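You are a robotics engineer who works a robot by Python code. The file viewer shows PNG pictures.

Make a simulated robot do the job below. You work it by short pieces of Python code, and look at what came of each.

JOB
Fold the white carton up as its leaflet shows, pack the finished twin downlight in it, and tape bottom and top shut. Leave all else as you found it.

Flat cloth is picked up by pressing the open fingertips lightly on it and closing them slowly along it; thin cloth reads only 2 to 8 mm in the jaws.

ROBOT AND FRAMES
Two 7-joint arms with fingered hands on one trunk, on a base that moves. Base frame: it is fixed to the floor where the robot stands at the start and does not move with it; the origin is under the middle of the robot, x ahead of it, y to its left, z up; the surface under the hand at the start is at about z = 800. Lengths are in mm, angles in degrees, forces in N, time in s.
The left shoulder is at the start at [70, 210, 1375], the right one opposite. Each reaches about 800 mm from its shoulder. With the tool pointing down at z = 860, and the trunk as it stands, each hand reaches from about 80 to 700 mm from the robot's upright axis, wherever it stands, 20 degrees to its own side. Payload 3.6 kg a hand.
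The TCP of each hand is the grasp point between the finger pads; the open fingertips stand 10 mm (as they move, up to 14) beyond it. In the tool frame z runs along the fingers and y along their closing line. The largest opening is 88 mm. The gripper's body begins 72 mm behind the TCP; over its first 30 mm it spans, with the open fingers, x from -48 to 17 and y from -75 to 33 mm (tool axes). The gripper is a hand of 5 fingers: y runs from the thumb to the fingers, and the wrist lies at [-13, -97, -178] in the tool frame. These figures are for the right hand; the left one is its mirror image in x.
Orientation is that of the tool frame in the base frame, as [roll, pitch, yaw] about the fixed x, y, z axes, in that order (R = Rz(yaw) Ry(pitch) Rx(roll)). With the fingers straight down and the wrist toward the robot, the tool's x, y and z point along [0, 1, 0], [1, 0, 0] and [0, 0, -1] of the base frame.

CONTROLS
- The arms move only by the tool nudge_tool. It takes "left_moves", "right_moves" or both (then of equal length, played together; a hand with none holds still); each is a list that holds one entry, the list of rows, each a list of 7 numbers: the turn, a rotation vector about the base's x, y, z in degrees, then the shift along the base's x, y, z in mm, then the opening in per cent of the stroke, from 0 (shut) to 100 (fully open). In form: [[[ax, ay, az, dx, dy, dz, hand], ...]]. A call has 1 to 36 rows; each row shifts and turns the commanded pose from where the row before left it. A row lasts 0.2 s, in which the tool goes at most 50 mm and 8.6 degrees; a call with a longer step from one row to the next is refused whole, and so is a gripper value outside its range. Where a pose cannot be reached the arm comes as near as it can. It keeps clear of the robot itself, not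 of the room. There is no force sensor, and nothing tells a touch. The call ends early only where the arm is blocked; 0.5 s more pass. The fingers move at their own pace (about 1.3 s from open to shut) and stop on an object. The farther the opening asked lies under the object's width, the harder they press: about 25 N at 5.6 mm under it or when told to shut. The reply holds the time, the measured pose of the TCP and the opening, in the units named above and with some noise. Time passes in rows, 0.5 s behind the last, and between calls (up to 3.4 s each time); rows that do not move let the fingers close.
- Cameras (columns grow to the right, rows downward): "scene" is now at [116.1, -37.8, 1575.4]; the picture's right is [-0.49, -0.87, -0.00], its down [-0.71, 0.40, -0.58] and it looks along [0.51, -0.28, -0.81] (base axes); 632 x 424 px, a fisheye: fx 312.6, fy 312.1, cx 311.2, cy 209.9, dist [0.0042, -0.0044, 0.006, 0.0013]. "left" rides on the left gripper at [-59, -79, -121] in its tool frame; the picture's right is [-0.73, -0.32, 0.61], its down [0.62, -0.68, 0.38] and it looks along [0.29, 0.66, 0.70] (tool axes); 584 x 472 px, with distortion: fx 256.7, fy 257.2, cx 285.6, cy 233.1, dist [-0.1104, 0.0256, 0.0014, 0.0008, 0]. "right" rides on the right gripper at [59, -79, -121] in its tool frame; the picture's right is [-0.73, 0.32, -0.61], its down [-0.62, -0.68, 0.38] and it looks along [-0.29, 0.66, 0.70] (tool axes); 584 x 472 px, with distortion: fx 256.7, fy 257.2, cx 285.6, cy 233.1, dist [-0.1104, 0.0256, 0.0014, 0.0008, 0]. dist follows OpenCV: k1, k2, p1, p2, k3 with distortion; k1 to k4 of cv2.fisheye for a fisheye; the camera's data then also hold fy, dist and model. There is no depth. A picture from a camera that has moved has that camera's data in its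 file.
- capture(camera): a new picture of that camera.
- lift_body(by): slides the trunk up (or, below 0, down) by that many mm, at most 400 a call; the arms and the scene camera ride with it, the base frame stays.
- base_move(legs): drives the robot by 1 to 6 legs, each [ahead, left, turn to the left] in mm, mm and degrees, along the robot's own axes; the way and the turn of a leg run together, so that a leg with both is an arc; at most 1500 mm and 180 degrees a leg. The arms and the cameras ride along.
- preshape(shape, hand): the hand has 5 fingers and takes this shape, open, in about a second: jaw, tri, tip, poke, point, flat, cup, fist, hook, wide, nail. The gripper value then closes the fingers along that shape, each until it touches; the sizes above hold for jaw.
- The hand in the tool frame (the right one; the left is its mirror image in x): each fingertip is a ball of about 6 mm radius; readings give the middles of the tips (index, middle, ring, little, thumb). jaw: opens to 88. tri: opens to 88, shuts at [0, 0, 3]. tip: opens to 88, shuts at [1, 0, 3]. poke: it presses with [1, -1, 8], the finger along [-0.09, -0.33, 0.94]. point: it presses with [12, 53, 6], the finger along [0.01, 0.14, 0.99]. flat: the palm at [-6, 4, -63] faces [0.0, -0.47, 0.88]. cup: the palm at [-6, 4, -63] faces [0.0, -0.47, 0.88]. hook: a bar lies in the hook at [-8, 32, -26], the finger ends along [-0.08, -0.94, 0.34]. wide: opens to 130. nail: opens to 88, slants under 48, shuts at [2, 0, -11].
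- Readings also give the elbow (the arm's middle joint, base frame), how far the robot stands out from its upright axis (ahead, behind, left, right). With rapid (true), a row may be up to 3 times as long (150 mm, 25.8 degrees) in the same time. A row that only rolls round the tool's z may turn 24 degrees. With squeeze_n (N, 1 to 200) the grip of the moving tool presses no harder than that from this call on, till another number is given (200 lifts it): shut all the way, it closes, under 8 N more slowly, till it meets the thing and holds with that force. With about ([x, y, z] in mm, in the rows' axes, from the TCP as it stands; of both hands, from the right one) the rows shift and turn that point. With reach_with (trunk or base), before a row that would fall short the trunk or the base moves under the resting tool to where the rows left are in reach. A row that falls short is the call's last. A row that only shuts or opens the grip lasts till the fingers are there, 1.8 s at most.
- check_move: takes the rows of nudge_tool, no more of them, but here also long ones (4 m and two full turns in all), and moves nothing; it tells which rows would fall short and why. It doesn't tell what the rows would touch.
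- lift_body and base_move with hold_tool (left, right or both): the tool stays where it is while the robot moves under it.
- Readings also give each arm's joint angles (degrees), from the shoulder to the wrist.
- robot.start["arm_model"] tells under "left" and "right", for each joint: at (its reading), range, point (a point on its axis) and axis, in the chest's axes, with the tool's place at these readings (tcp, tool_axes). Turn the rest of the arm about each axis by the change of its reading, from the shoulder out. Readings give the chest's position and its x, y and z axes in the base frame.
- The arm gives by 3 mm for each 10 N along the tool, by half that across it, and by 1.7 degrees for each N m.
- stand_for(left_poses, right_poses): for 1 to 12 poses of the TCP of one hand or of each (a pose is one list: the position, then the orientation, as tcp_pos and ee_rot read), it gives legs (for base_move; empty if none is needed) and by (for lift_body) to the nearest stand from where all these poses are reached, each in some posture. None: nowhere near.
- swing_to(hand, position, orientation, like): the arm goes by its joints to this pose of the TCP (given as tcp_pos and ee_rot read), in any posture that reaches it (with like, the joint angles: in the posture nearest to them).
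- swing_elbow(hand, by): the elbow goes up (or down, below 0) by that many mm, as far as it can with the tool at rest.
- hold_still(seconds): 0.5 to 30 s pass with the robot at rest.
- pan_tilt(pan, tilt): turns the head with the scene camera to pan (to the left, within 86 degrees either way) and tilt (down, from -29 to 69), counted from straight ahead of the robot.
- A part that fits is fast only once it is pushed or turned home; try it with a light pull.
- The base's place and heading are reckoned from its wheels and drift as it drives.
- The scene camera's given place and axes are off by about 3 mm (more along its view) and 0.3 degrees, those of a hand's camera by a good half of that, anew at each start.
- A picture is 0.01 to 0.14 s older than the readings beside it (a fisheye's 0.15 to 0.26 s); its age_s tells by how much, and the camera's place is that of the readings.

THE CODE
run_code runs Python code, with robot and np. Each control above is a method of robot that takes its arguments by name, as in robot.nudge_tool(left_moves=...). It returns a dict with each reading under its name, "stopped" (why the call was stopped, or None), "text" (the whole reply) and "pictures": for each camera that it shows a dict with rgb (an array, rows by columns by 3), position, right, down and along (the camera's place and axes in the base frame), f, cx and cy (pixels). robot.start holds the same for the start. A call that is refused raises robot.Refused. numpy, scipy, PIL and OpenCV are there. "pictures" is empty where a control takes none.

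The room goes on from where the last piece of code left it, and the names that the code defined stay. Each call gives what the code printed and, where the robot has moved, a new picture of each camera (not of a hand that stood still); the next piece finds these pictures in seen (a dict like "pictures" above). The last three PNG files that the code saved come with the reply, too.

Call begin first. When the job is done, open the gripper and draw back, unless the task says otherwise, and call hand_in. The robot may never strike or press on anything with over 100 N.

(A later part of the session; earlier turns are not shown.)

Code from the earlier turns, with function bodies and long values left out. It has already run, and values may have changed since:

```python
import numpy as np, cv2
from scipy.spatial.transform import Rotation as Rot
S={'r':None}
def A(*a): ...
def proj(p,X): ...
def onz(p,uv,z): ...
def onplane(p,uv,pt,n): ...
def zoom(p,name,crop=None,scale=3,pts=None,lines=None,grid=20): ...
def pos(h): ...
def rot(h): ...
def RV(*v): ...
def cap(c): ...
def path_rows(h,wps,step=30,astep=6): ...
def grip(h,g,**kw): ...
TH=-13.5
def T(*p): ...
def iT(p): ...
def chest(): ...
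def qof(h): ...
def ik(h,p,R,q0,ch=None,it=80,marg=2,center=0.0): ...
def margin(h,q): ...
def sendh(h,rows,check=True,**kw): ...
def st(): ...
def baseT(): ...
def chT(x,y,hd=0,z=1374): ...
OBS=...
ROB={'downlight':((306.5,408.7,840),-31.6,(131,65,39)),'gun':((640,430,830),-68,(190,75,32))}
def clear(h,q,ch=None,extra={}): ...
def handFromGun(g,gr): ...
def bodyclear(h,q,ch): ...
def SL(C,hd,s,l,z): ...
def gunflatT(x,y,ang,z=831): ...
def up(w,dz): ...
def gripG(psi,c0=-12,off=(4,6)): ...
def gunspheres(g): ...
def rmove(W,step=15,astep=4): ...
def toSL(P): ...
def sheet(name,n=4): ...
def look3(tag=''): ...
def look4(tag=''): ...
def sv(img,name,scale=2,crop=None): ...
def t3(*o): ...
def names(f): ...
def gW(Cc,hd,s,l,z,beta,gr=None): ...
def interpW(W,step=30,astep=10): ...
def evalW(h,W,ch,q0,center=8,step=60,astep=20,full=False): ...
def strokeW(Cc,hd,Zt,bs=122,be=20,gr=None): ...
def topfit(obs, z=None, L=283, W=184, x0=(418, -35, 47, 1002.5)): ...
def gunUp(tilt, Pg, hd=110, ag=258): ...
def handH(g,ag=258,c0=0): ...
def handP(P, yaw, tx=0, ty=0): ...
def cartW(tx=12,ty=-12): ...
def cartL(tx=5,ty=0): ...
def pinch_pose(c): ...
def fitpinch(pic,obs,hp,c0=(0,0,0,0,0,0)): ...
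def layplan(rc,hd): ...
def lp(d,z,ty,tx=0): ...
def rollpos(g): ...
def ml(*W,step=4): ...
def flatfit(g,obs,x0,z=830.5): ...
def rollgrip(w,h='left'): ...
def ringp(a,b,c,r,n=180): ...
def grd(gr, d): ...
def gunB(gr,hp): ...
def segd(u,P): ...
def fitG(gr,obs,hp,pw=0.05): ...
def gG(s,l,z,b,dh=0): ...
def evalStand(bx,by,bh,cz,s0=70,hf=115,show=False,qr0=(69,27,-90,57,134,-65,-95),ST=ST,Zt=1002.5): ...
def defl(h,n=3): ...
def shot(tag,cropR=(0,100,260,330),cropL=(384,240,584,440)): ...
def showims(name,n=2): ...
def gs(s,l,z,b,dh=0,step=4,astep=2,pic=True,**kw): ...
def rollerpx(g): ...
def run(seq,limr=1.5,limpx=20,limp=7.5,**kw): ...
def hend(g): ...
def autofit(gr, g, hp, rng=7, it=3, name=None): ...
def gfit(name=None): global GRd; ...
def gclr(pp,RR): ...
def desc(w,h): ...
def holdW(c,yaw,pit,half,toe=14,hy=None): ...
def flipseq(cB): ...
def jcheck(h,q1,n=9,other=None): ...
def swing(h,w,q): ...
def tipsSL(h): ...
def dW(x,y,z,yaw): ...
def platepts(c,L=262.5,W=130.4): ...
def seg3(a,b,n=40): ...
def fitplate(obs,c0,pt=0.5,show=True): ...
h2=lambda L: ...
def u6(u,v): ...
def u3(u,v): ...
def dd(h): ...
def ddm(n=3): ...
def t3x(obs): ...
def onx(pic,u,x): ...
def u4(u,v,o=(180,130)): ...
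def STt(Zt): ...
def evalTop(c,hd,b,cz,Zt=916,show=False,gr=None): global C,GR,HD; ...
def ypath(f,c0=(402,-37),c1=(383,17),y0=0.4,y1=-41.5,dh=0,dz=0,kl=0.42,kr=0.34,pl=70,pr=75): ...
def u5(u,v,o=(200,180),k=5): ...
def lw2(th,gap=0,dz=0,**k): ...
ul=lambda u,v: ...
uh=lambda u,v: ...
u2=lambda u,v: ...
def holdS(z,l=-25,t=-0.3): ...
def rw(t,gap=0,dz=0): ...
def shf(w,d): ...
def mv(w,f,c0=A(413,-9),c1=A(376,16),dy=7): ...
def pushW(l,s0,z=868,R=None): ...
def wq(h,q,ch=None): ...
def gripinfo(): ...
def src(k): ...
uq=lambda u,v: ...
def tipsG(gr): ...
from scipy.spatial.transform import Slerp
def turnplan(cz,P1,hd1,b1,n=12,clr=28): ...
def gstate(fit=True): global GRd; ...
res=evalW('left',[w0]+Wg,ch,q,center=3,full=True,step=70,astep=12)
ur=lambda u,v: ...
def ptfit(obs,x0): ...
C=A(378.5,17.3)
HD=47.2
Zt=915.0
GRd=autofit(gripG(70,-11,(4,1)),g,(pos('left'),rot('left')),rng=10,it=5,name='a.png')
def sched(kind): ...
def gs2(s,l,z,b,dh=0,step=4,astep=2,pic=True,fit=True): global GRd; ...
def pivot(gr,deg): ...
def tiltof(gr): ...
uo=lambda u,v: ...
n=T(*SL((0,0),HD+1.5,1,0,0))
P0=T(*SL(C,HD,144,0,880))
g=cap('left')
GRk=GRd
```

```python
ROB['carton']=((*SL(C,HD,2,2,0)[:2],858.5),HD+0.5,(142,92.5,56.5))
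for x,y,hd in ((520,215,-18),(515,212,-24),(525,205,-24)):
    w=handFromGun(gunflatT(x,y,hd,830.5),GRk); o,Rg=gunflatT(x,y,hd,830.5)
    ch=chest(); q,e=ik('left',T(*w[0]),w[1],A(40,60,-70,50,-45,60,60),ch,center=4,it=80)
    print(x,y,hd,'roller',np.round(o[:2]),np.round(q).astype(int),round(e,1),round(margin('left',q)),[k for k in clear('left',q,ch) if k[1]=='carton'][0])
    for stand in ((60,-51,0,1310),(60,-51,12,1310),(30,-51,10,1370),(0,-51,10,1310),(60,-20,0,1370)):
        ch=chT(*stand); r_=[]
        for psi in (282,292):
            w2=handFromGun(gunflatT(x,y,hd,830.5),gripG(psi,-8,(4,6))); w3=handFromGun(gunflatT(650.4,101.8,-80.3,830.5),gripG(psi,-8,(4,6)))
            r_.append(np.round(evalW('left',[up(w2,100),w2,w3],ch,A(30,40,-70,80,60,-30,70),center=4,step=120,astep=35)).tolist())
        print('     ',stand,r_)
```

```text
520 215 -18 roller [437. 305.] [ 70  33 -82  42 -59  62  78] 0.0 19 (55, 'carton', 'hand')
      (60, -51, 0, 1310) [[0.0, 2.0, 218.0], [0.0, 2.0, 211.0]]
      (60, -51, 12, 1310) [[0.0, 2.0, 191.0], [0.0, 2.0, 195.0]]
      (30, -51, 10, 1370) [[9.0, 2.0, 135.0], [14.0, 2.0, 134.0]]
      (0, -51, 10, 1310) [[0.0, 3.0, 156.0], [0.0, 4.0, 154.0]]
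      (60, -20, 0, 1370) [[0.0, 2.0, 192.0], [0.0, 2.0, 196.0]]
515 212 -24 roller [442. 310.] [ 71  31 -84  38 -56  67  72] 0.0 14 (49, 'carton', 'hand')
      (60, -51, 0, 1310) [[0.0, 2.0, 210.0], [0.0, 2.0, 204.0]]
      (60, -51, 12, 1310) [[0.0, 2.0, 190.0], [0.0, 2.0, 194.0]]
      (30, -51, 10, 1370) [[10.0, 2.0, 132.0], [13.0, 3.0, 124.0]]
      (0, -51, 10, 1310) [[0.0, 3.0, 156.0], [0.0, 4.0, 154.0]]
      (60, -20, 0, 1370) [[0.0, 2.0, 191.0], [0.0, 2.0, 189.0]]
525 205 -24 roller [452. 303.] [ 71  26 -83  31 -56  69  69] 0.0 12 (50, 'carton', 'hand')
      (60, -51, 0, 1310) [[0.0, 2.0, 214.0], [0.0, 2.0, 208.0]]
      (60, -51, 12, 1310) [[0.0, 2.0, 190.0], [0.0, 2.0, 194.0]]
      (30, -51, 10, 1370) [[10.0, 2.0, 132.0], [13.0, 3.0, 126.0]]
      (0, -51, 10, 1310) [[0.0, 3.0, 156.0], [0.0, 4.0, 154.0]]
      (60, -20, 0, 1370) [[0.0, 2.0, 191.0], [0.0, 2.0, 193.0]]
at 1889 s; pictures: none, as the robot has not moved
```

```python
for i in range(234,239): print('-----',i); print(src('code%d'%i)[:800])
rng_=np.random.default_rng(0)
def bestik(h,w,ch,n=14,seeds=()):
    out=[]
    for q0 in list(seeds)+[A(rng_.uniform(0,80),rng_.uniform(10,70),rng_.uniform(-120,-10),rng_.uniform(40,110),rng_.uniform(-120,120),rng_.uniform(-60,60),rng_.uniform(-120,120)) for _ in range(n)]:
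        q,e=ik(h,T(*w[0]),w[1],A(*q0),ch,center=8,it=70)
        if e<0.5 and q[1]<90: out.append((round(margin(h,q)),np.round(q).astype(int).tolist(),round(bodyclear(h,q,ch))))
    out.sort(reverse=True); return out[:1]
w2=handFromGun(gunflatT(520,215,-18,830.5),gripG(282,-8,(4,6))); w3=handFromGun(gunflatT(650.4,101.8,-80.3,830.5),gripG(282,-8,(4,6)))
for stand in ((60,-51,0,1310),(60,-51,0,1380),(0,-51,0,1310)):
    print(stand,bestik('left',w2,chT(*stand)),bestik('left',w3,chT(*stand)))
```

```text
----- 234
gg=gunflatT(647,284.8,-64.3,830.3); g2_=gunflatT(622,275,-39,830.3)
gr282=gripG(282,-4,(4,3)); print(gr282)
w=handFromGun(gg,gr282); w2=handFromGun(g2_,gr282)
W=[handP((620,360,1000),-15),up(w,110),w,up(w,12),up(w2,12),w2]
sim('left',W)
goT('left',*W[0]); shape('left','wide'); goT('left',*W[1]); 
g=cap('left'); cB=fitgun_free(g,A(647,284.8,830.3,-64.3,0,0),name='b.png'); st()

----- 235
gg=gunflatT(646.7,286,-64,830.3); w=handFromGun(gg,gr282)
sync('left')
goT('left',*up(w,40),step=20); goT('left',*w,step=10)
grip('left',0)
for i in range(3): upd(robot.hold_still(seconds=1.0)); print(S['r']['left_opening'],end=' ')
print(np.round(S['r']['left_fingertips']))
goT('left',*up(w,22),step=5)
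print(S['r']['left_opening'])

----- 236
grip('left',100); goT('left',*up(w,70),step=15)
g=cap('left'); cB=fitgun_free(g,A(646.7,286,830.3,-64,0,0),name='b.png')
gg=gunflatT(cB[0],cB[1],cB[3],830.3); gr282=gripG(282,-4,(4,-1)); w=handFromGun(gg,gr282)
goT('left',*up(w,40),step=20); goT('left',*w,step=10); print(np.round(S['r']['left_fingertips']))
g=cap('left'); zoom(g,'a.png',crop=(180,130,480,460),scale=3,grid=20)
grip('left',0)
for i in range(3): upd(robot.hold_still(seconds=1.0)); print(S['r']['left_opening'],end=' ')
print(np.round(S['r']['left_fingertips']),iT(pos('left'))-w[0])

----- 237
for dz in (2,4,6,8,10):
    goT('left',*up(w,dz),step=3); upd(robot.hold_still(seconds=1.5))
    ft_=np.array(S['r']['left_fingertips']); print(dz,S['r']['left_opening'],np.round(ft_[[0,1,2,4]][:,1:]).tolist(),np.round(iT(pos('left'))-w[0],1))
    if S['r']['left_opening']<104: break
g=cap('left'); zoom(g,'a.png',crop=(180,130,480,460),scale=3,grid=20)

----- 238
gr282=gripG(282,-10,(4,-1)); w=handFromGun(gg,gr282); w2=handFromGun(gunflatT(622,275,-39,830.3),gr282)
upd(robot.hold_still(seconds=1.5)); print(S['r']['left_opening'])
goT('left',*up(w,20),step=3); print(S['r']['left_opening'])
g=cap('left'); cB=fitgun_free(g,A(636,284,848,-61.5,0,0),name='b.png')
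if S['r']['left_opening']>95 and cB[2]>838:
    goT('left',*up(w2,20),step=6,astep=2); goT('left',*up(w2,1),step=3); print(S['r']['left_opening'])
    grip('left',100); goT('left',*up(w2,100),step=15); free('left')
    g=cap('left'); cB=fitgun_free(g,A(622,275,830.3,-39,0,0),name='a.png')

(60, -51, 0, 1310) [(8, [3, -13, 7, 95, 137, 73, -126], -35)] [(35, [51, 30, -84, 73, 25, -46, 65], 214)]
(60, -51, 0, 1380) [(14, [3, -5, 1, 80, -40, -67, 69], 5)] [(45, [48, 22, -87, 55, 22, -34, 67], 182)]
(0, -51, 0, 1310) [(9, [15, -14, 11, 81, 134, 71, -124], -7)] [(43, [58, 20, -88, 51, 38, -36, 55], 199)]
at 1889 s; pictures: none, as the robot has not moved
```

```python
import inspect
print(st())
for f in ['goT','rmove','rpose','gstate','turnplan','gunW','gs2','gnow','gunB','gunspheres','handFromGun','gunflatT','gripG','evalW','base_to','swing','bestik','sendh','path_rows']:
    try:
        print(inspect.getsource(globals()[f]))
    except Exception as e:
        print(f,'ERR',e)
```

```text
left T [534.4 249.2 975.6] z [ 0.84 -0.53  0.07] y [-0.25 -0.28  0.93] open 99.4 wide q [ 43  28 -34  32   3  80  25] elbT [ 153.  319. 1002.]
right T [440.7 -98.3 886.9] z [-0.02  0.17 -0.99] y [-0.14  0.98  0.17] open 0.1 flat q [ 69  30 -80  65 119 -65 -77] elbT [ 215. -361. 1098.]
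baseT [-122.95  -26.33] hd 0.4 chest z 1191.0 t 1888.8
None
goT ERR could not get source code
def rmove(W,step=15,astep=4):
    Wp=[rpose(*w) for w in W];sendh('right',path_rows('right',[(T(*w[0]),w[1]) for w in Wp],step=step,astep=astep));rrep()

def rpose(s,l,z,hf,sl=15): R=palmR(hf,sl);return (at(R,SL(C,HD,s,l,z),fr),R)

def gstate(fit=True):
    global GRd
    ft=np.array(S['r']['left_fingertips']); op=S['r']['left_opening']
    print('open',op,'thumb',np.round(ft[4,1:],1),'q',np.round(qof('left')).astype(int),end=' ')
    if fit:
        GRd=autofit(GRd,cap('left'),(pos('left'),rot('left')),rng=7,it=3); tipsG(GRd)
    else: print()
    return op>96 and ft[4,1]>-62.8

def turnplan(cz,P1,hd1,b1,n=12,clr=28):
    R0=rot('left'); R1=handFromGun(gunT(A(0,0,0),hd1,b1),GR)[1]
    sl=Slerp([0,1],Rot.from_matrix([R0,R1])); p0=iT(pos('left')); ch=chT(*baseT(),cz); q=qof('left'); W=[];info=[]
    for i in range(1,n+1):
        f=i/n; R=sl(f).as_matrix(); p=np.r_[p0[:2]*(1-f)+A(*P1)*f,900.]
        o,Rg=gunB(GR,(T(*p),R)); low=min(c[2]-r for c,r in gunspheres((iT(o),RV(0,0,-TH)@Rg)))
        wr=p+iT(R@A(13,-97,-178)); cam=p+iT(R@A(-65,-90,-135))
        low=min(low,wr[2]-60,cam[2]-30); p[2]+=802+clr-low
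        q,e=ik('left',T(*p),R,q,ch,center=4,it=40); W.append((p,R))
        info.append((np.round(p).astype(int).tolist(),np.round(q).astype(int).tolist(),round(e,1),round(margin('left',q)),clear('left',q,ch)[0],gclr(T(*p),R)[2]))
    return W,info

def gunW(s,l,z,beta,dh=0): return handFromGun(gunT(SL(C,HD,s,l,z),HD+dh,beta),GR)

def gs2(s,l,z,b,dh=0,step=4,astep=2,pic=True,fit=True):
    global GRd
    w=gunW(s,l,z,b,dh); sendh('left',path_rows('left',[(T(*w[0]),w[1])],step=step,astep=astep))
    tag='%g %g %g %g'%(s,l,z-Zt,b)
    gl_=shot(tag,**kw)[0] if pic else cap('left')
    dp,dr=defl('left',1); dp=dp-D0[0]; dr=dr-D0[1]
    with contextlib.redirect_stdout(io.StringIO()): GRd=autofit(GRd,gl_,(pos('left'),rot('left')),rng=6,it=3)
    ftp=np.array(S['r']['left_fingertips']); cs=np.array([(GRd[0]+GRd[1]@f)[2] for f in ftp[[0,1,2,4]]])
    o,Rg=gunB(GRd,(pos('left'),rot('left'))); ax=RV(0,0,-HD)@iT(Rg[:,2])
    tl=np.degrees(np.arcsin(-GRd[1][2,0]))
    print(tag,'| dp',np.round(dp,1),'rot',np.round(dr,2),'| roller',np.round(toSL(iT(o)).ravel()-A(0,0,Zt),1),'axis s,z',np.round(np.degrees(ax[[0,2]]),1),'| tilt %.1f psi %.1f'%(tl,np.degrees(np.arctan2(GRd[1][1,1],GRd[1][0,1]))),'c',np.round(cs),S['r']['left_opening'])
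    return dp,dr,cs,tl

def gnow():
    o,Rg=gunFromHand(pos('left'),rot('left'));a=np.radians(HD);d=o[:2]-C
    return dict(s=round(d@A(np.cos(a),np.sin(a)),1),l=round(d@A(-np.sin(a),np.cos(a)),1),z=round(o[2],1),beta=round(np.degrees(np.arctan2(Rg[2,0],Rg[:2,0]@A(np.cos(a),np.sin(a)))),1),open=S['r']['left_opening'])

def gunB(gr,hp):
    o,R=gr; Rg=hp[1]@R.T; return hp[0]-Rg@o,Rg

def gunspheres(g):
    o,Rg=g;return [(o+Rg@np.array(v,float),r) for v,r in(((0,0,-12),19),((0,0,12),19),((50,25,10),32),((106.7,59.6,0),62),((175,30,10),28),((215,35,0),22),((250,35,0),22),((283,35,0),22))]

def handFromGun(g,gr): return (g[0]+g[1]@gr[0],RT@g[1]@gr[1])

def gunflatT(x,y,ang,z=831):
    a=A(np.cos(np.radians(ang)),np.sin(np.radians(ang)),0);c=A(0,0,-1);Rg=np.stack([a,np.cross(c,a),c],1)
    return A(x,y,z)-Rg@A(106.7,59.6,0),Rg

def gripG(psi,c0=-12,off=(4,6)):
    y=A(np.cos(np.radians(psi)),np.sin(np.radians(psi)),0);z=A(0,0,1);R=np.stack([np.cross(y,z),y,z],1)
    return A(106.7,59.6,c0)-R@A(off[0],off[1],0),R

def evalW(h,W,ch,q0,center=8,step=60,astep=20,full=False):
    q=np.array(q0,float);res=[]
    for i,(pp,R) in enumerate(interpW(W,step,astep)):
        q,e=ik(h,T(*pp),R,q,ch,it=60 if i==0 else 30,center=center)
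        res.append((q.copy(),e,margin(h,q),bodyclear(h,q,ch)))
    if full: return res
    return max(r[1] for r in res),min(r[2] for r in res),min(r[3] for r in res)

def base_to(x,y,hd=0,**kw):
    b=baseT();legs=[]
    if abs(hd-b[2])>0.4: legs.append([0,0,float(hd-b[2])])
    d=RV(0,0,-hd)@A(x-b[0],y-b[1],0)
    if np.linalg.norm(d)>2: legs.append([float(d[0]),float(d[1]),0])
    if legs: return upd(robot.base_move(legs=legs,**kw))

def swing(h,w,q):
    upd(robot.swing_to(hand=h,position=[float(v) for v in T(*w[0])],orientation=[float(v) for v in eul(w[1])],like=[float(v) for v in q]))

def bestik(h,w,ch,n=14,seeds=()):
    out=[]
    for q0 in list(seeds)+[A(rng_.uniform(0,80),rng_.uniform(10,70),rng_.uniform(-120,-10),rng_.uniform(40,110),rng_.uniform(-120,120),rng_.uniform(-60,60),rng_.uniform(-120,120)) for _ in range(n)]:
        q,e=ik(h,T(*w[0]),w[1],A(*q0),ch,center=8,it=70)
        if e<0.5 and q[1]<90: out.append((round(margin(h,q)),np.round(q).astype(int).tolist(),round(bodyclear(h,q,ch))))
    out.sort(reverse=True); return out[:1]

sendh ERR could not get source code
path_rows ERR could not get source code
at 1889 s; pictures: none, as the robot has not moved
```

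```python
rmove([(15,-64,930,98,20),(15,-80,965,98,20)],step=10)
st()
gstate(True)
print(GRd)
```

```text
Rtips [[-1.3, -72.7, 969.8], [17.8, -78.6, 962.7], [27.2, -96.4, 966.5], [30.8, -122.6, 974.7], [-43.8, -87.2, 980.0]] [ 74  31 -78  66 118 -70 -73] armclr 211
left T [533.9 249.5 973.1] z [ 0.85 -0.53  0.06] y [-0.25 -0.28  0.93] open 99.4 wide q [ 42  29 -34  32   3  80  25] elbT [ 153.  317. 1004.]
right T [ 451.8 -109.7  935. ] z [-0.02  0.14 -0.99] y [-0.13  0.98  0.14] open 0.1 flat q [ 74  31 -78  66 118 -70 -73] elbT [ 218. -370. 1118.]
baseT [-122.95  -26.33] hd 0.4 chest z 1190.3 t 1890.9
open 99.4 thumb [-59.1  -3.1] q [ 42  29 -34  32   3  80  25] grip o [102.9  61.5 -17.4] psi 72.6 tilt 14.0 1.0 n 56
  tips r [55.4 55.1 55.8 58.8] c [-18.1 -19.5 -23.7 -19.1] ang [  84.   68.   54. -113.] centre in tool [-0.1 -1.  17.9]
(array([102.88,  61.47, -17.42]), array([[ 0.92,  0.3 ,  0.24],
       [-0.29,  0.95, -0.06],
       [-0.24, -0.02,  0.97]]))
at 1891 s; pictures: scene, right
```

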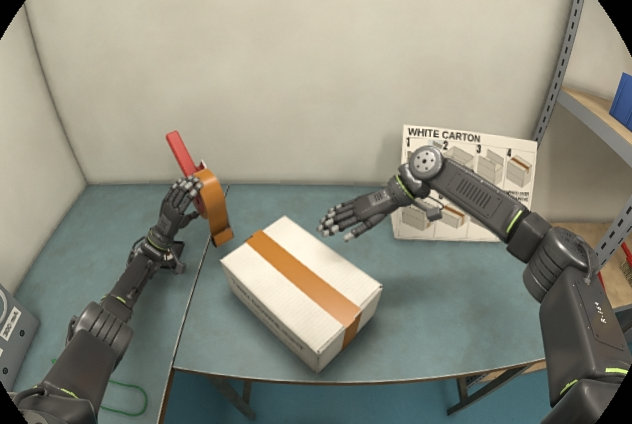

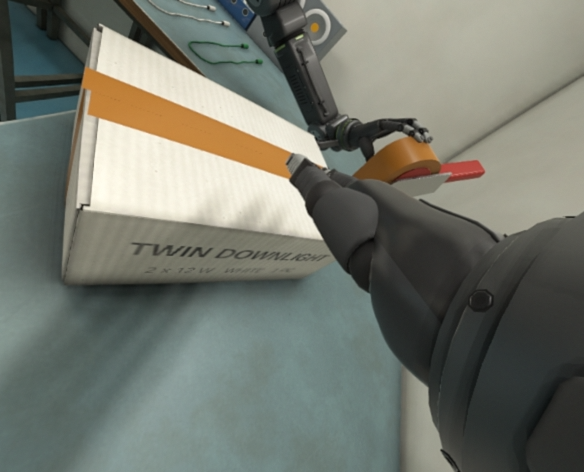

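```python
def boxd(p,c,hd,hs,hl,z1):
    a=np.radians(hd); d=p[:2]-A(*c); s=abs(d@A(np.cos(a),np.sin(a)))-hs; l=abs(d@A(-np.sin(a),np.cos(a)))-hl; z=p[2]-z1
    v=np.maximum(A(s,l,z),0); return np.linalg.norm(v)+min(max(s,l,z),0)
def handsph(p,R):
    return [(p+iT(R@A(*v)),r) for v,r in (((13,-97,-178),45),((-62,-85,-130),28),((13,-30,-90),45),((15,30,-55),32),((0,-62,-20),14),((-5,58,-10),12),((36,55,-20),12))]
def clr_all(w,gr):
    o,Rg=gunB(gr,(T(*w[0]),w[1])); gs=gunspheres((iT(o),RV(0,0,-TH)@Rg)); hs=handsph(*w)
    f=lambda sp:(round(min(c[2]-r-802 for c,r in sp)),round(min(boxd(c,(379,19),47.7,142,93,915)-r for c,r in sp)),round(min(boxd(c,(495,374),0,52,43,830)-r for c,r in sp)))
    return f(gs),f(hs)
wD=handFromGun(gunflatT(524,208,-18,830.5),GRd)
R0=rot('left');p0=iT(pos('left')); sl=Slerp([0,1],Rot.from_matrix([R0,wD[1]]))
ch=chest(); q=qof('left'); Wd=[]
print(wD[0],np.degrees(Rot.from_matrix(wD[1]@R0.T).magnitude()))
for i in range(0,13):
    f=i/12; R=sl(f).as_matrix(); p=np.r_[p0[:2]*(1-f)+wD[0][:2]*f,900.]
    o,Rg=gunB(GRd,(T(*p),R)); gs=gunspheres((iT(o),RV(0,0,-TH)@Rg))
    low=min(c[2]-r for c,r in gs if r!=62)
    cen=gs[3][0]; ax=(RV(0,0,-TH)@Rg)[:,2]; low=min(low,cen[2]-58*np.sqrt(1-ax[2]**2)-30*abs(ax[2]))
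    hl=min(c[2]-r for c,r in handsph(p,R)[:3])
    p[2]+=max(802+28-low,802+55-hl)
    q,e=ik('left',T(*p),R,q,ch,center=4,it=40); Wd.append((p,R))
    print(i,np.round(p).astype(int),np.round(q).astype(int),round(e,1),round(margin('left',q)),clr_all((p,R),GRd),'roller',np.round(iT(o)))
print(p0,clr_all((p0,R0),GRd))
```

```text
[519.79 207.4  847.92] 90.02942506447586
0 [534 250 999] [ 40  32 -33  43   3  73  26] 0.0 8 ((63, 72, 105), (55, 79, 33)) roller [514. 212. 786.]
1 [533 246 981] [ 40  35 -36  44   0  70  28] 0.0 11 ((43, 72, 89), (55, 89, 40)) roller [504. 222. 785.]
2 [532 243 967] [ 41  37 -39  47  -3  66  31] 0.0 15 ((28, 73, 76), (57, 99, 44)) roller [495. 231. 785.]
3 [530 239 966] [ 42  41 -43  52  -7  61  35] 0.0 20 ((28, 71, 68), (73, 107, 58)) roller [485. 241. 788.]
4 [529 235 963] [ 45  45 -48  56 -11  57  40] 0.0 24 ((28, 66, 60), (89, 112, 72)) roller [476. 251. 792.]
5 [528 232 958] [ 49  47 -53  58 -16  54  46] 0.0 27 ((28, 60, 53), (103, 105, 86)) roller [469. 260. 798.]
6 [527 228 951] [ 53  48 -59  60 -22  52  52] 0.0 29 ((28, 55, 48), (109, 94, 91)) roller [461. 269. 806.]
7 [526 225 943] [ 58  49 -65  60 -28  51  58] 0.0 30 ((28, 50, 43), (108, 81, 90)) roller [455. 276. 816.]
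8 [524 221 932] [ 63  48 -70  60 -34  52  64] 0.0 29 ((28, 46, 37), (105, 68, 88)) roller [450. 283. 827.]
9 [523 218 920] [ 67  46 -76  59 -40  53  70] 0.0 28 ((28, 42, 30), (101, 54, 85)) roller [446. 289. 840.]
10 [522 214 907] [ 71  44 -81  56 -45  55  75] 0.0 26 ((27, 39, 25), (95, 43, 82)) roller [443. 293. 853.]
11 [521 211 897] [ 74  40 -86  54 -50  57  80] 0.0 24 ((16, 36, 24), (93, 37, 83)) roller [441. 296. 868.]
code420:18: RuntimeWarning: invalid value encountered in sqrt
  cen=gs[3][0]; ax=(RV(0,0,-TH)@Rg)[:,2]; low=min(low,cen[2]-58*np.sqrt(1-ax[2]**2)-30*abs(ax[2]))
12 [520 207 889] [ 77  36 -90  50 -54  61  84] 0.0 20 ((8, 33, 26), (85, 32, 85)) roller [441. 298. 883.]
[533.9  249.53 973.1 ] ((38, 72, 95), (30, 79, 10))
at 1891 s; pictures: none, as the robot has not moved
```

```python
Wd[1]=(A(533,246,978),Wd[1][1])
def goW(h,W,step=8,astep=3):
    sendh(h,path_rows(h,[(T(*w[0]),w[1]) for w in W],step=step,astep=astep))
goW('left',Wd[1:4],astep=2.5); gstate(True)
goW('left',Wd[4:7],astep=2.5); gstate(True); st()
```

```text
open 99.4 thumb [-59.1  -3.1] q [ 42  42 -43  54  -7  59  35] grip o [104.7  61.4 -18. ] psi 72.7 tilt 15.5 1.0 n 55
  tips r [55.6 55.8 56.9 58.1] c [-18.5 -20.3 -24.8 -19.8] ang [  82.   66.   52. -112.] centre in tool [-2.5 -1.5 18. ]
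open 99.1 thumb [-58.6  -2.7] q [ 53  49 -59  60 -22  51  52] grip o [105.9  61.5 -16.4] psi 72.9 tilt 19.4 1.2 n 58
  tips r [55.8 55.5 56.5 57.2] c [-16.7 -18.3 -26.2 -16.9] ang [  81.   66.   52. -111.] centre in tool [-4.1 -2.  15.9]
left T [529.1 226.3 953.4] z [ 0.64 -0.47 -0.61] y [ 0.01 -0.79  0.62] open 99.1 wide q [ 53  49 -59  60 -22  51  52] elbT [ 134.  398. 1072.]
right T [ 452.1 -110.9  937.3] z [-0.02  0.14 -0.99] y [-0.13  0.98  0.14] open 0.1 flat q [ 74  31 -78  66 118 -70 -73] elbT [ 220. -369. 1121.]
baseT [-122.95  -26.33] hd 0.4 chest z 1190.3 t 1897.6
at 1898 s; pictures: scene, left
```

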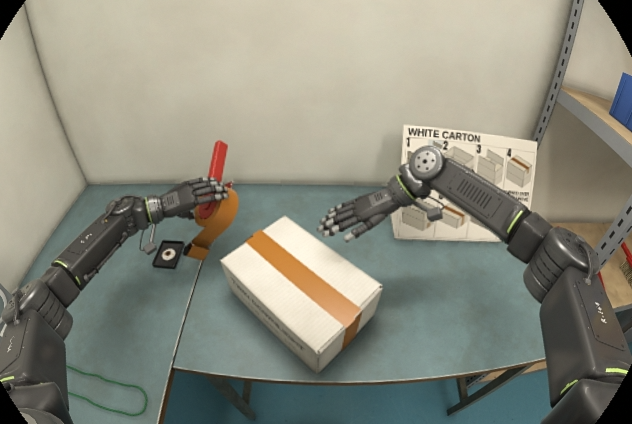

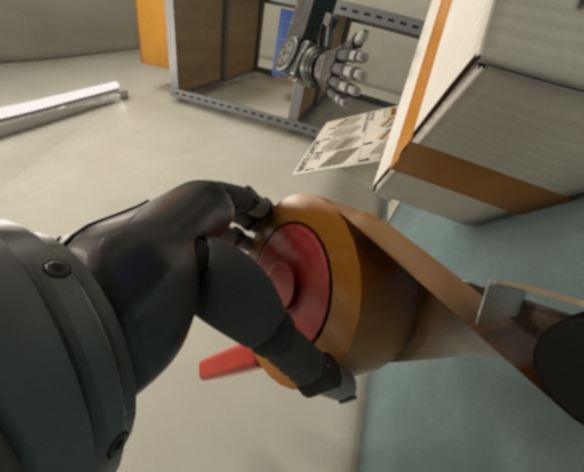

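```python
sv(seen['left']['rgb'],'fartail.png') if False else None
farpic=seen['left']
def replanD(x,y,hd,n,clr=20):
    wD=handFromGun(gunflatT(x,y,hd,830.5),GRd)
    R0=rot('left');p0=iT(pos('left')); sl=Slerp([0,1],Rot.from_matrix([R0,wD[1]])); ch=chest(); q=qof('left'); W=[]
    for i in range(1,n+1):
        f=i/n; R=sl(f).as_matrix(); p=np.r_[p0[:2]*(1-f)+wD[0][:2]*f,900.]
        o,Rg=gunB(GRd,(T(*p),R)); gs=gunspheres((iT(o),RV(0,0,-TH)@Rg))
        low=min(c[2]-r for c,r in gs if r!=62)
        cen=gs[3][0]; ax=(RV(0,0,-TH)@Rg)[:,2]; low=min(low,cen[2]-58*np.sqrt(max(0,1-ax[2]**2))-30*abs(ax[2]))
        p[2]+=802+clr-low
        q,e=ik('left',T(*p),R,q,ch,center=4,it=40); W.append((p,R))
        print(i,np.round(p).astype(int),np.round(q).astype(int),round(e,1),round(margin('left',q)),clr_all((p,R),GRd))
    print(wD[0]); return W,wD
W2,wD=replanD(524,208,-18,6)
goW('left',W2[:3],astep=2.5); gstate(True)
```

```text
1 [528 223 930] [ 56  47 -64  59 -28  51  56] 0.0 30 ((20, 47, 37), (95, 73, 80))
2 [527 220 920] [ 61  47 -69  59 -33  50  61] 0.0 31 ((20, 44, 33), (93, 61, 78))
3 [526 216 909] [ 65  46 -75  59 -39  50  66] 0.0 31 ((20, 41, 27), (89, 50, 76))
4 [525 213 897] [ 68  44 -79  58 -45  51  71] 0.0 30 ((16, 38, 22), (84, 42, 74))
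5 [524 210 888] [ 71  42 -83  57 -51  53  77] 0.0 28 ((8, 36, 20), (82, 37, 75))
6 [523 206 880] [ 74  39 -87  55 -56  55  82] 0.0 26 ((0, 33, 21), (75, 33, 78))
[522.61 206.41 846.89]
open 98.5 thumb [-59.4  -2.7] q [ 65  46 -75  60 -40  50  67] grip o [105.4  60.1 -14.7] psi 72.7 tilt 20.0 0.5 n 58
  tips r [54.3 54.9 56.  59.5] c [-14.3 -15.9 -22.9 -16.4] ang [  81.   64.   52. -110.] centre in tool [-3.7 -0.2 14.3]
at 1900 s; pictures: scene, left
```

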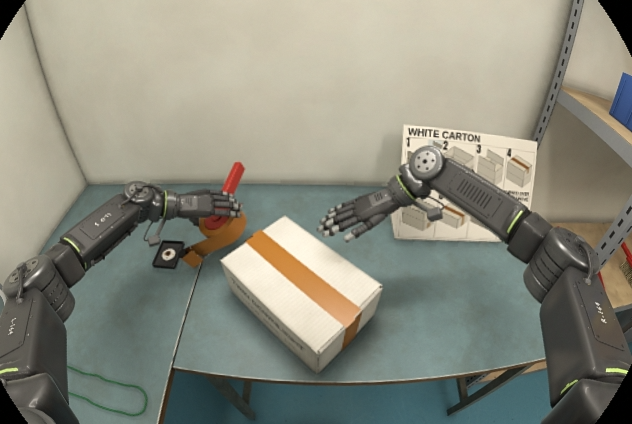

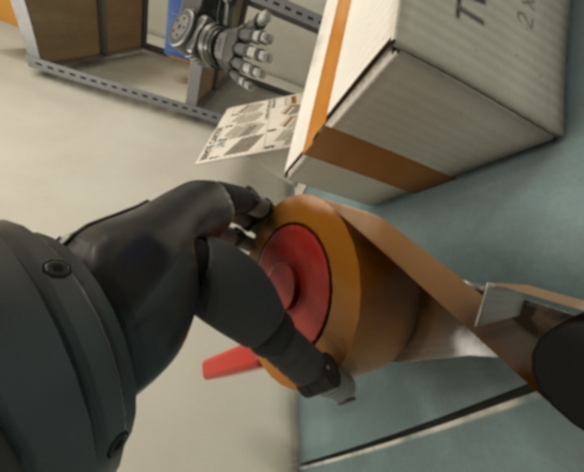

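```python
farpic2=seen['left']
W3,wD=replanD(524,208,-18,3,clr=16)
goW('left',W3,astep=2.5); gstate(True)
wD=handFromGun(gunflatT(524,208,-18,830.5),GRd); print(wD[0], iT(pos('left')))
```

```text
1 [526 213 891] [ 67  44 -79  58 -46  50  71] 0.0 31 ((12, 38, 22), (78, 42, 70))
2 [524 210 882] [ 71  42 -83  57 -52  52  77] 0.0 29 ((4, 36, 19), (77, 38, 71))
3 [523 208 875] [ 73  39 -87  56 -57  54  82] 0.0 27 ((-4, 33, 19), (69, 34, 74))
[522.62 207.97 845.24]
open 98.5 thumb [-59.4  -2.7] q [ 75  39 -90  56 -56  53  81] grip o [105.4  61.4 -16.8] psi 72.7 tilt 20.8 0.3 n 57
  tips r [55.6 56.1 57.1 58.2] c [-16.  -17.8 -25.1 -18.7] ang [  81.   65.   53. -111.] centre in tool [-4.3 -1.4 16.3]
[522.21 206.7  847.26] [525.95 205.97 877.  ]
at 1902 s; pictures: scene, left
```

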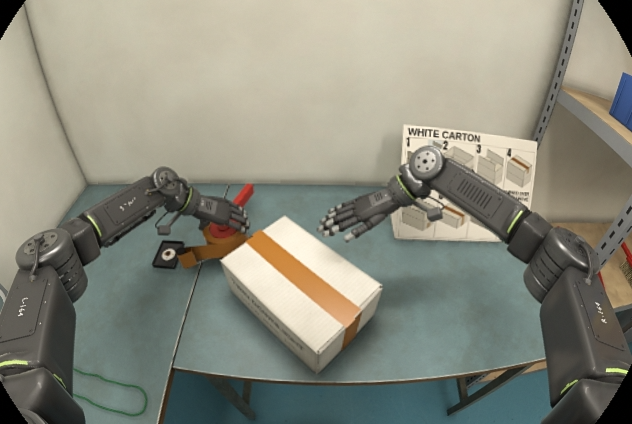

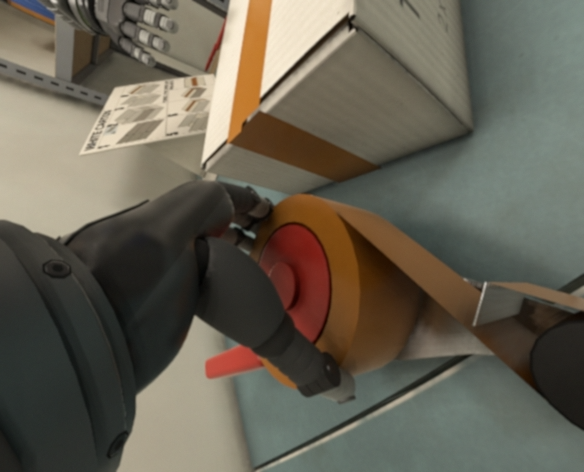

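```python
farpic3=seen['left']
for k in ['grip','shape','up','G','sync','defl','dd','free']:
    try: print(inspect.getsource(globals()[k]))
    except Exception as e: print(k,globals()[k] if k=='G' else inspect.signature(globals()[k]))
R=rot('left')
goW('left',[(A(523,207,858),wD[1]),(A(522.5,207,847.5),wD[1])],step=5); gstate(True); print(iT(pos('left')))
```

```text
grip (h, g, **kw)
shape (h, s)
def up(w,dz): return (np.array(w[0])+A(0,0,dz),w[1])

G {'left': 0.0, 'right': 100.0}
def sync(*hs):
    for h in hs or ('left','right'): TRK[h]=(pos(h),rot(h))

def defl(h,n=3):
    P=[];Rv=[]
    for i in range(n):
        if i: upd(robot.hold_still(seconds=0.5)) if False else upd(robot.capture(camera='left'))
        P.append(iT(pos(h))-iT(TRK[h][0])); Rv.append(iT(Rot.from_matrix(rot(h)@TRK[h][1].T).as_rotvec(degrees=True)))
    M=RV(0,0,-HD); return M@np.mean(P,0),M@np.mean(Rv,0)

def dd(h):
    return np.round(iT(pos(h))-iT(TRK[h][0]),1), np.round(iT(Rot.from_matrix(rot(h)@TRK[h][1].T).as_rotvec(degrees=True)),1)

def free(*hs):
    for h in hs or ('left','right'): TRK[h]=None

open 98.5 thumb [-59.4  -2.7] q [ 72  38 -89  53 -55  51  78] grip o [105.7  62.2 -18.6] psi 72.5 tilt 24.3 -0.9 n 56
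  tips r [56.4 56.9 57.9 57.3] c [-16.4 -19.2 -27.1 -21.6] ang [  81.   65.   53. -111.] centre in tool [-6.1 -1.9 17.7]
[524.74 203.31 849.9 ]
at 1904 s; pictures: scene, left
```

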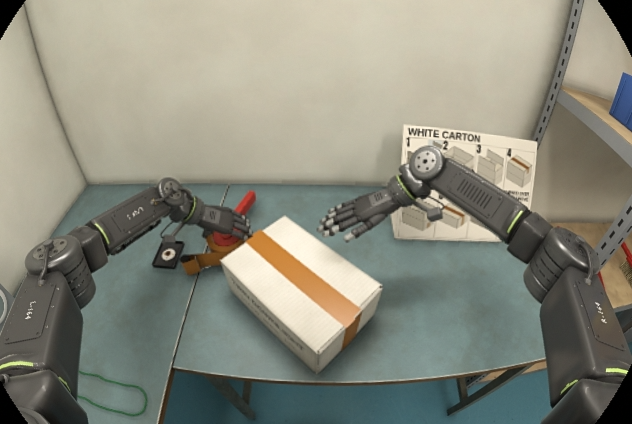

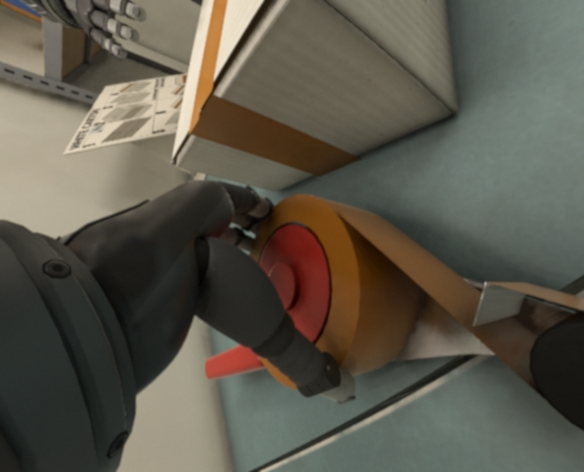

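```python
grip('left',100)
p=iT(pos('left'));R=rot('left')
goW('left',[(p+A(0,0,50),R),(p+A(0,0,100),R)],step=12); st()
print(S['r']['left_opening'])
```

```text
left T [528.5 202.4 952.5] z [ 0.37  0.   -0.93] y [-0.02 -1.   -0.01] open 129.5 wide q [ 83  43 -90  63 -58  56  89] elbT [ 191.  369. 1161.]
right T [ 451.8 -111.5  937.4] z [-0.02  0.14 -0.99] y [-0.13  0.98  0.14] open 0.1 flat q [ 74  31 -78  66 118 -70 -73] elbT [ 220. -368. 1120.]
baseT [-122.95  -26.33] hd 0.4 chest z 1191.2 t 1908.3
129.5
at 1908 s; pictures: scene, left
```

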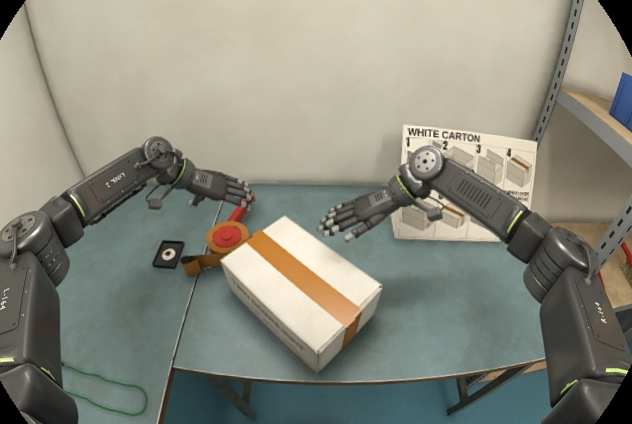

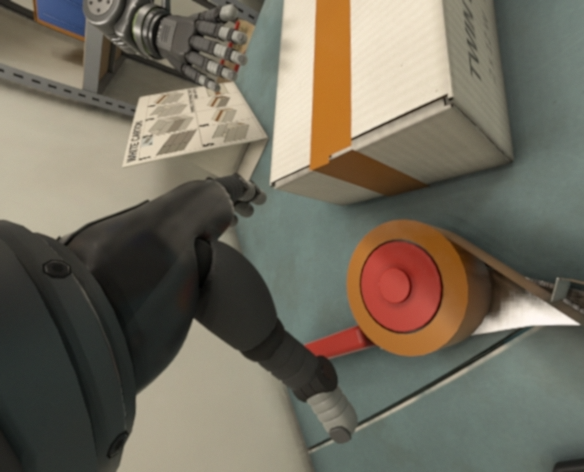

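```python
from PIL import Image
def crop(pic,box,k,name,gain=1.0):
    a=np.clip(pic['rgb'].astype(float)*gain,0,255).astype(np.uint8)
    im=Image.fromarray(a).crop(box); im=im.resize((im.width*k,im.height*k),Image.BICUBIC); im.save(name)
crop(farpic3,(190,70,430,220),4,'f3.png',1.7)
crop(farpic,(370,100,584,250),4,'f1.png',1.7)
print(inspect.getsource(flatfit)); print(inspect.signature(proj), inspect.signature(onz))
```

```text
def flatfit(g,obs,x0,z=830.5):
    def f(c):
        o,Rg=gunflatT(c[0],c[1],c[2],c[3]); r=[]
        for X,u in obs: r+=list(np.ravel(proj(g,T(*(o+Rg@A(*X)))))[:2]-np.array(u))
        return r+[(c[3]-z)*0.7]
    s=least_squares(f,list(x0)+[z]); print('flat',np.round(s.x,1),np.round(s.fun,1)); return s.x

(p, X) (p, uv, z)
at 1908 s; pictures: f3.png, f1.png
```

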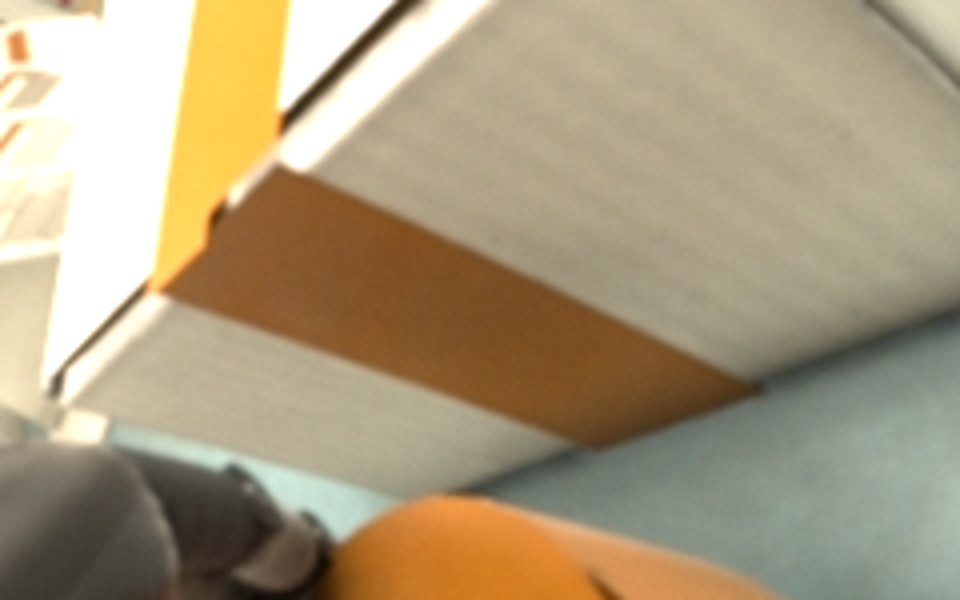

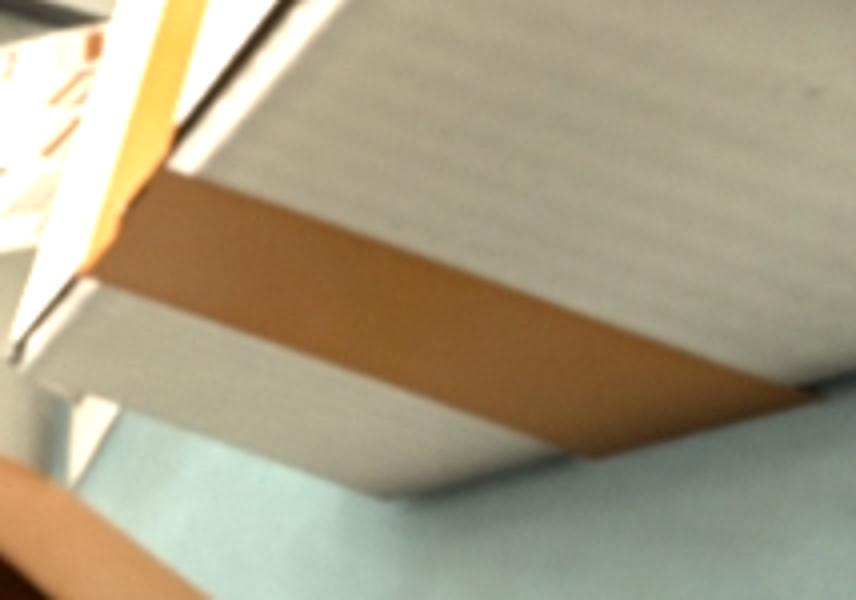

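```python
g=seen['left']; crop(g,(330,200,584,380),4,'g.png')
print(ROB, S['r'].get('robot_stands_out'), [k for k in S['r'].keys()])
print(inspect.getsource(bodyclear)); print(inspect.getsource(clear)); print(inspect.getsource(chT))
def gunpath(g0,g1,psi,n=6,c0=-7,off=(4,6.5),dz=0):
    return [handFromGun(gunflatT(*(A(*g0)*(1-f)+A(*g1)*f),830.5+dz),gripG(psi,c0,off)) for f in np.linspace(0,1,n+1)]
res=[]
for psi in (50,60):
  for bx,by,bh in ((60,0,0),(75,0,-10),(75,0,-20),(40,0,-10),(20,0,-15),(75,0,-28)):
    for cz in (1250,1310,1370):
        W=gunpath((524,208,-18),(650.4,101.8,-80.3),psi); ch=chT(bx,by,bh,cz)
        res.append((psi,bx,by,bh,cz,np.round(evalW('left',W,ch,[70,40,-85,60,-55,55,80]),1).tolist()))
for r in res:
    if r[-1][0]<1: print(r)
```

```text
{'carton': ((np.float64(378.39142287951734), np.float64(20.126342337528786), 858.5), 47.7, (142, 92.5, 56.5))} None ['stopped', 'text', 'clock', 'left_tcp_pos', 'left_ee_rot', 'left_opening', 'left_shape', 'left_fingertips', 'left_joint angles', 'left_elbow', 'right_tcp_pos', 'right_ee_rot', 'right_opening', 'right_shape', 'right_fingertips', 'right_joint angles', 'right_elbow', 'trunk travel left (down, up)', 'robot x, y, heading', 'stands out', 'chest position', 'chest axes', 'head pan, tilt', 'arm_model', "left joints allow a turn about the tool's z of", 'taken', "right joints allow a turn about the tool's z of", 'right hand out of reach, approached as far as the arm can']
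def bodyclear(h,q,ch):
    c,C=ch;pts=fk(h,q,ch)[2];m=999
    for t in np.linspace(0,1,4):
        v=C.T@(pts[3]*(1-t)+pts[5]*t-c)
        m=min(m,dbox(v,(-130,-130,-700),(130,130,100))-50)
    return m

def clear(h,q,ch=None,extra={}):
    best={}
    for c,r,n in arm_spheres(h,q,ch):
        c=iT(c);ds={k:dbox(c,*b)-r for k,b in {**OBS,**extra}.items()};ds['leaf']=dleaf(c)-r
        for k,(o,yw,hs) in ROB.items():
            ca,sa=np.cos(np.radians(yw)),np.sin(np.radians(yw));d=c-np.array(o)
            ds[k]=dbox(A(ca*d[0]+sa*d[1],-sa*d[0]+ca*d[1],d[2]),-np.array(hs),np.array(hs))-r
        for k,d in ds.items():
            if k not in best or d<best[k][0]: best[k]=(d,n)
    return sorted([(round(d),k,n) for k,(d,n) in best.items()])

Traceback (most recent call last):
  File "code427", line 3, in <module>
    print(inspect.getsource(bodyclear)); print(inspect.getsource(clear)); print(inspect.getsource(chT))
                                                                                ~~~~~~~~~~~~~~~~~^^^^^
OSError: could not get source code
at 1908 s; pictures: g.png
```

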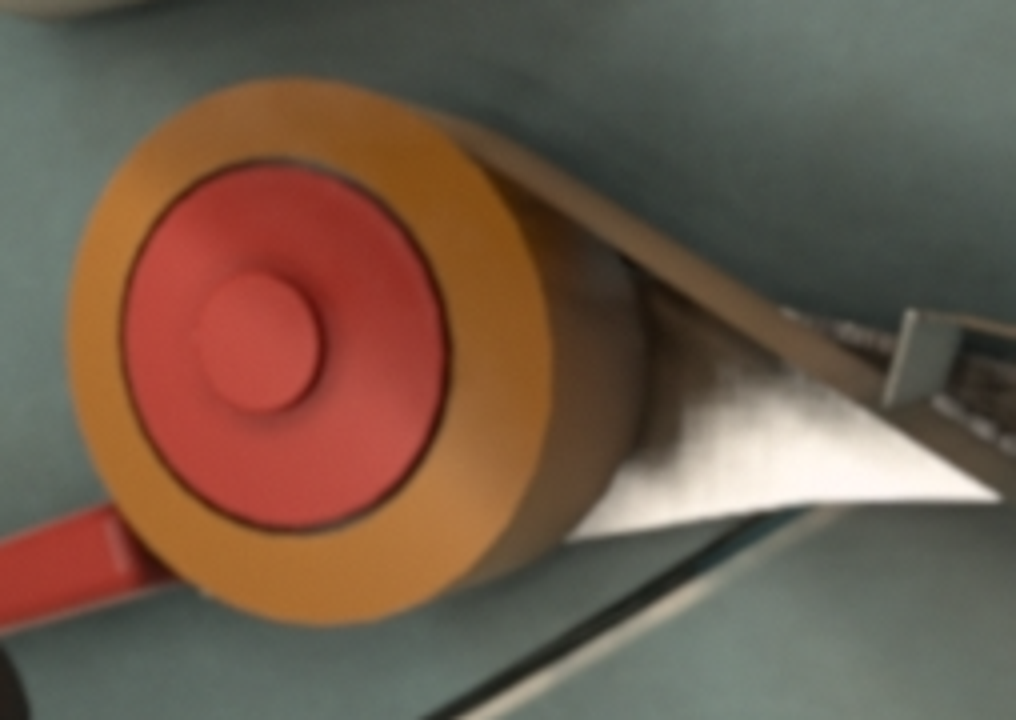

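```python
print(S['r']['stands out'], OBS)
def gunpath(g0,g1,psi,n=6,c0=-7,off=(4,6.5),dz=0):
    return [handFromGun(gunflatT(*(A(*g0)*(1-f)+A(*g1)*f),830.5+dz),gripG(psi,c0,off)) for f in np.linspace(0,1,n+1)]
res=[]
for psi in (50,60):
  for bx,by,bh in ((60,0,0),(75,0,-10),(75,0,-20),(40,0,-10),(20,0,-15),(75,0,-28)):
    for cz in (1250,1310,1370):
        W=gunpath((524,208,-18),(650.4,101.8,-80.3),psi); ch=chT(bx,by,bh,cz)
        res.append((psi,bx,by,bh,cz,np.round(evalW('left',W,ch,[70,40,-85,60,-55,55,80]),1).tolist()))
for r in res: print(r)
```

```text
[679.0, 267.0, 458.0, 414.0] {'table': ((192, -655, 700), (812, 280, 802)), 'tableL': ((-1500, 280, 700), (812, 905, 802)), 'wall': ((812, -2000, 0), (900, 2000, 3000)), 'post': ((330, -750, 0), (395, -685, 2000)), 'post2': ((740, -750, 0), (812, -680, 2000)), 'shelf': ((330, -1600, 1185), (812, -685, 1240)), 'boxesL': ((-700, 690, 800), (200, 905, 1000))}
(50, 60, 0, 0, 1250, [29.0, 2.0, 186.4])
(50, 60, 0, 0, 1310, [50.8, 5.1, 176.1])
(50, 60, 0, 0, 1370, [86.2, 3.1, 157.4])
(50, 75, 0, -10, 1250, [0.0, 2.0, 220.8])
(50, 75, 0, -10, 1310, [13.7, 2.0, 187.6])
(50, 75, 0, -10, 1370, [45.5, 2.0, 167.1])
(50, 75, 0, -20, 1250, [0.0, 5.9, 263.7])
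(50, 75, 0, -20, 1310, [0.0, 4.2, 231.1])
(50, 75, 0, -20, 1370, [19.0, 2.0, 184.4])
(50, 40, 0, -10, 1250, [18.9, 2.0, 210.3])
(50, 40, 0, -10, 1310, [37.8, 2.0, 184.2])
(50, 40, 0, -10, 1370, [72.3, 2.0, 170.9])
(50, 20, 0, -15, 1250, [20.8, 2.0, 221.2])
(50, 20, 0, -15, 1310, [39.7, 2.0, 194.0])
(50, 20, 0, -15, 1370, [73.3, 2.0, 181.8])
(50, 75, 0, -28, 1250, [0.0, 7.9, 288.8])
(50, 75, 0, -28, 1310, [0.0, 9.7, 266.2])
(50, 75, 0, -28, 1370, [4.4, 4.2, 215.5])
(60, 60, 0, 0, 1250, [37.9, 2.0, 189.4])
(60, 60, 0, 0, 1310, [57.8, 2.0, 169.1])
(60, 60, 0, 0, 1370, [89.1, 2.0, 154.4])
(60, 75, 0, -10, 1250, [8.2, 2.0, 218.0])
(60, 75, 0, -10, 1310, [21.5, 2.0, 190.5])
(60, 75, 0, -10, 1370, [48.8, 5.1, 182.1])
(60, 75, 0, -20, 1250, [0.0, 2.2, 257.2])
(60, 75, 0, -20, 1310, [2.1, 2.0, 218.9])
(60, 75, 0, -20, 1370, [24.6, 4.8, 201.5])
(60, 40, 0, -10, 1250, [28.1, 2.0, 212.6])
(60, 40, 0, -10, 1310, [49.5, 2.0, 197.0])
(60, 40, 0, -10, 1370, [74.9, 5.2, 185.4])
(60, 20, 0, -15, 1250, [29.8, 2.0, 223.4])
(60, 20, 0, -15, 1310, [45.9, 2.0, 199.8])
(60, 20, 0, -15, 1370, [76.2, 5.4, 197.0])
(60, 75, 0, -28, 1250, [0.0, 4.1, 284.5])
(60, 75, 0, -28, 1310, [0.0, 4.0, 257.7])
(60, 75, 0, -28, 1370, [17.5, 2.0, 198.2])
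at 1908 s; pictures: none, as the robot has not moved
```

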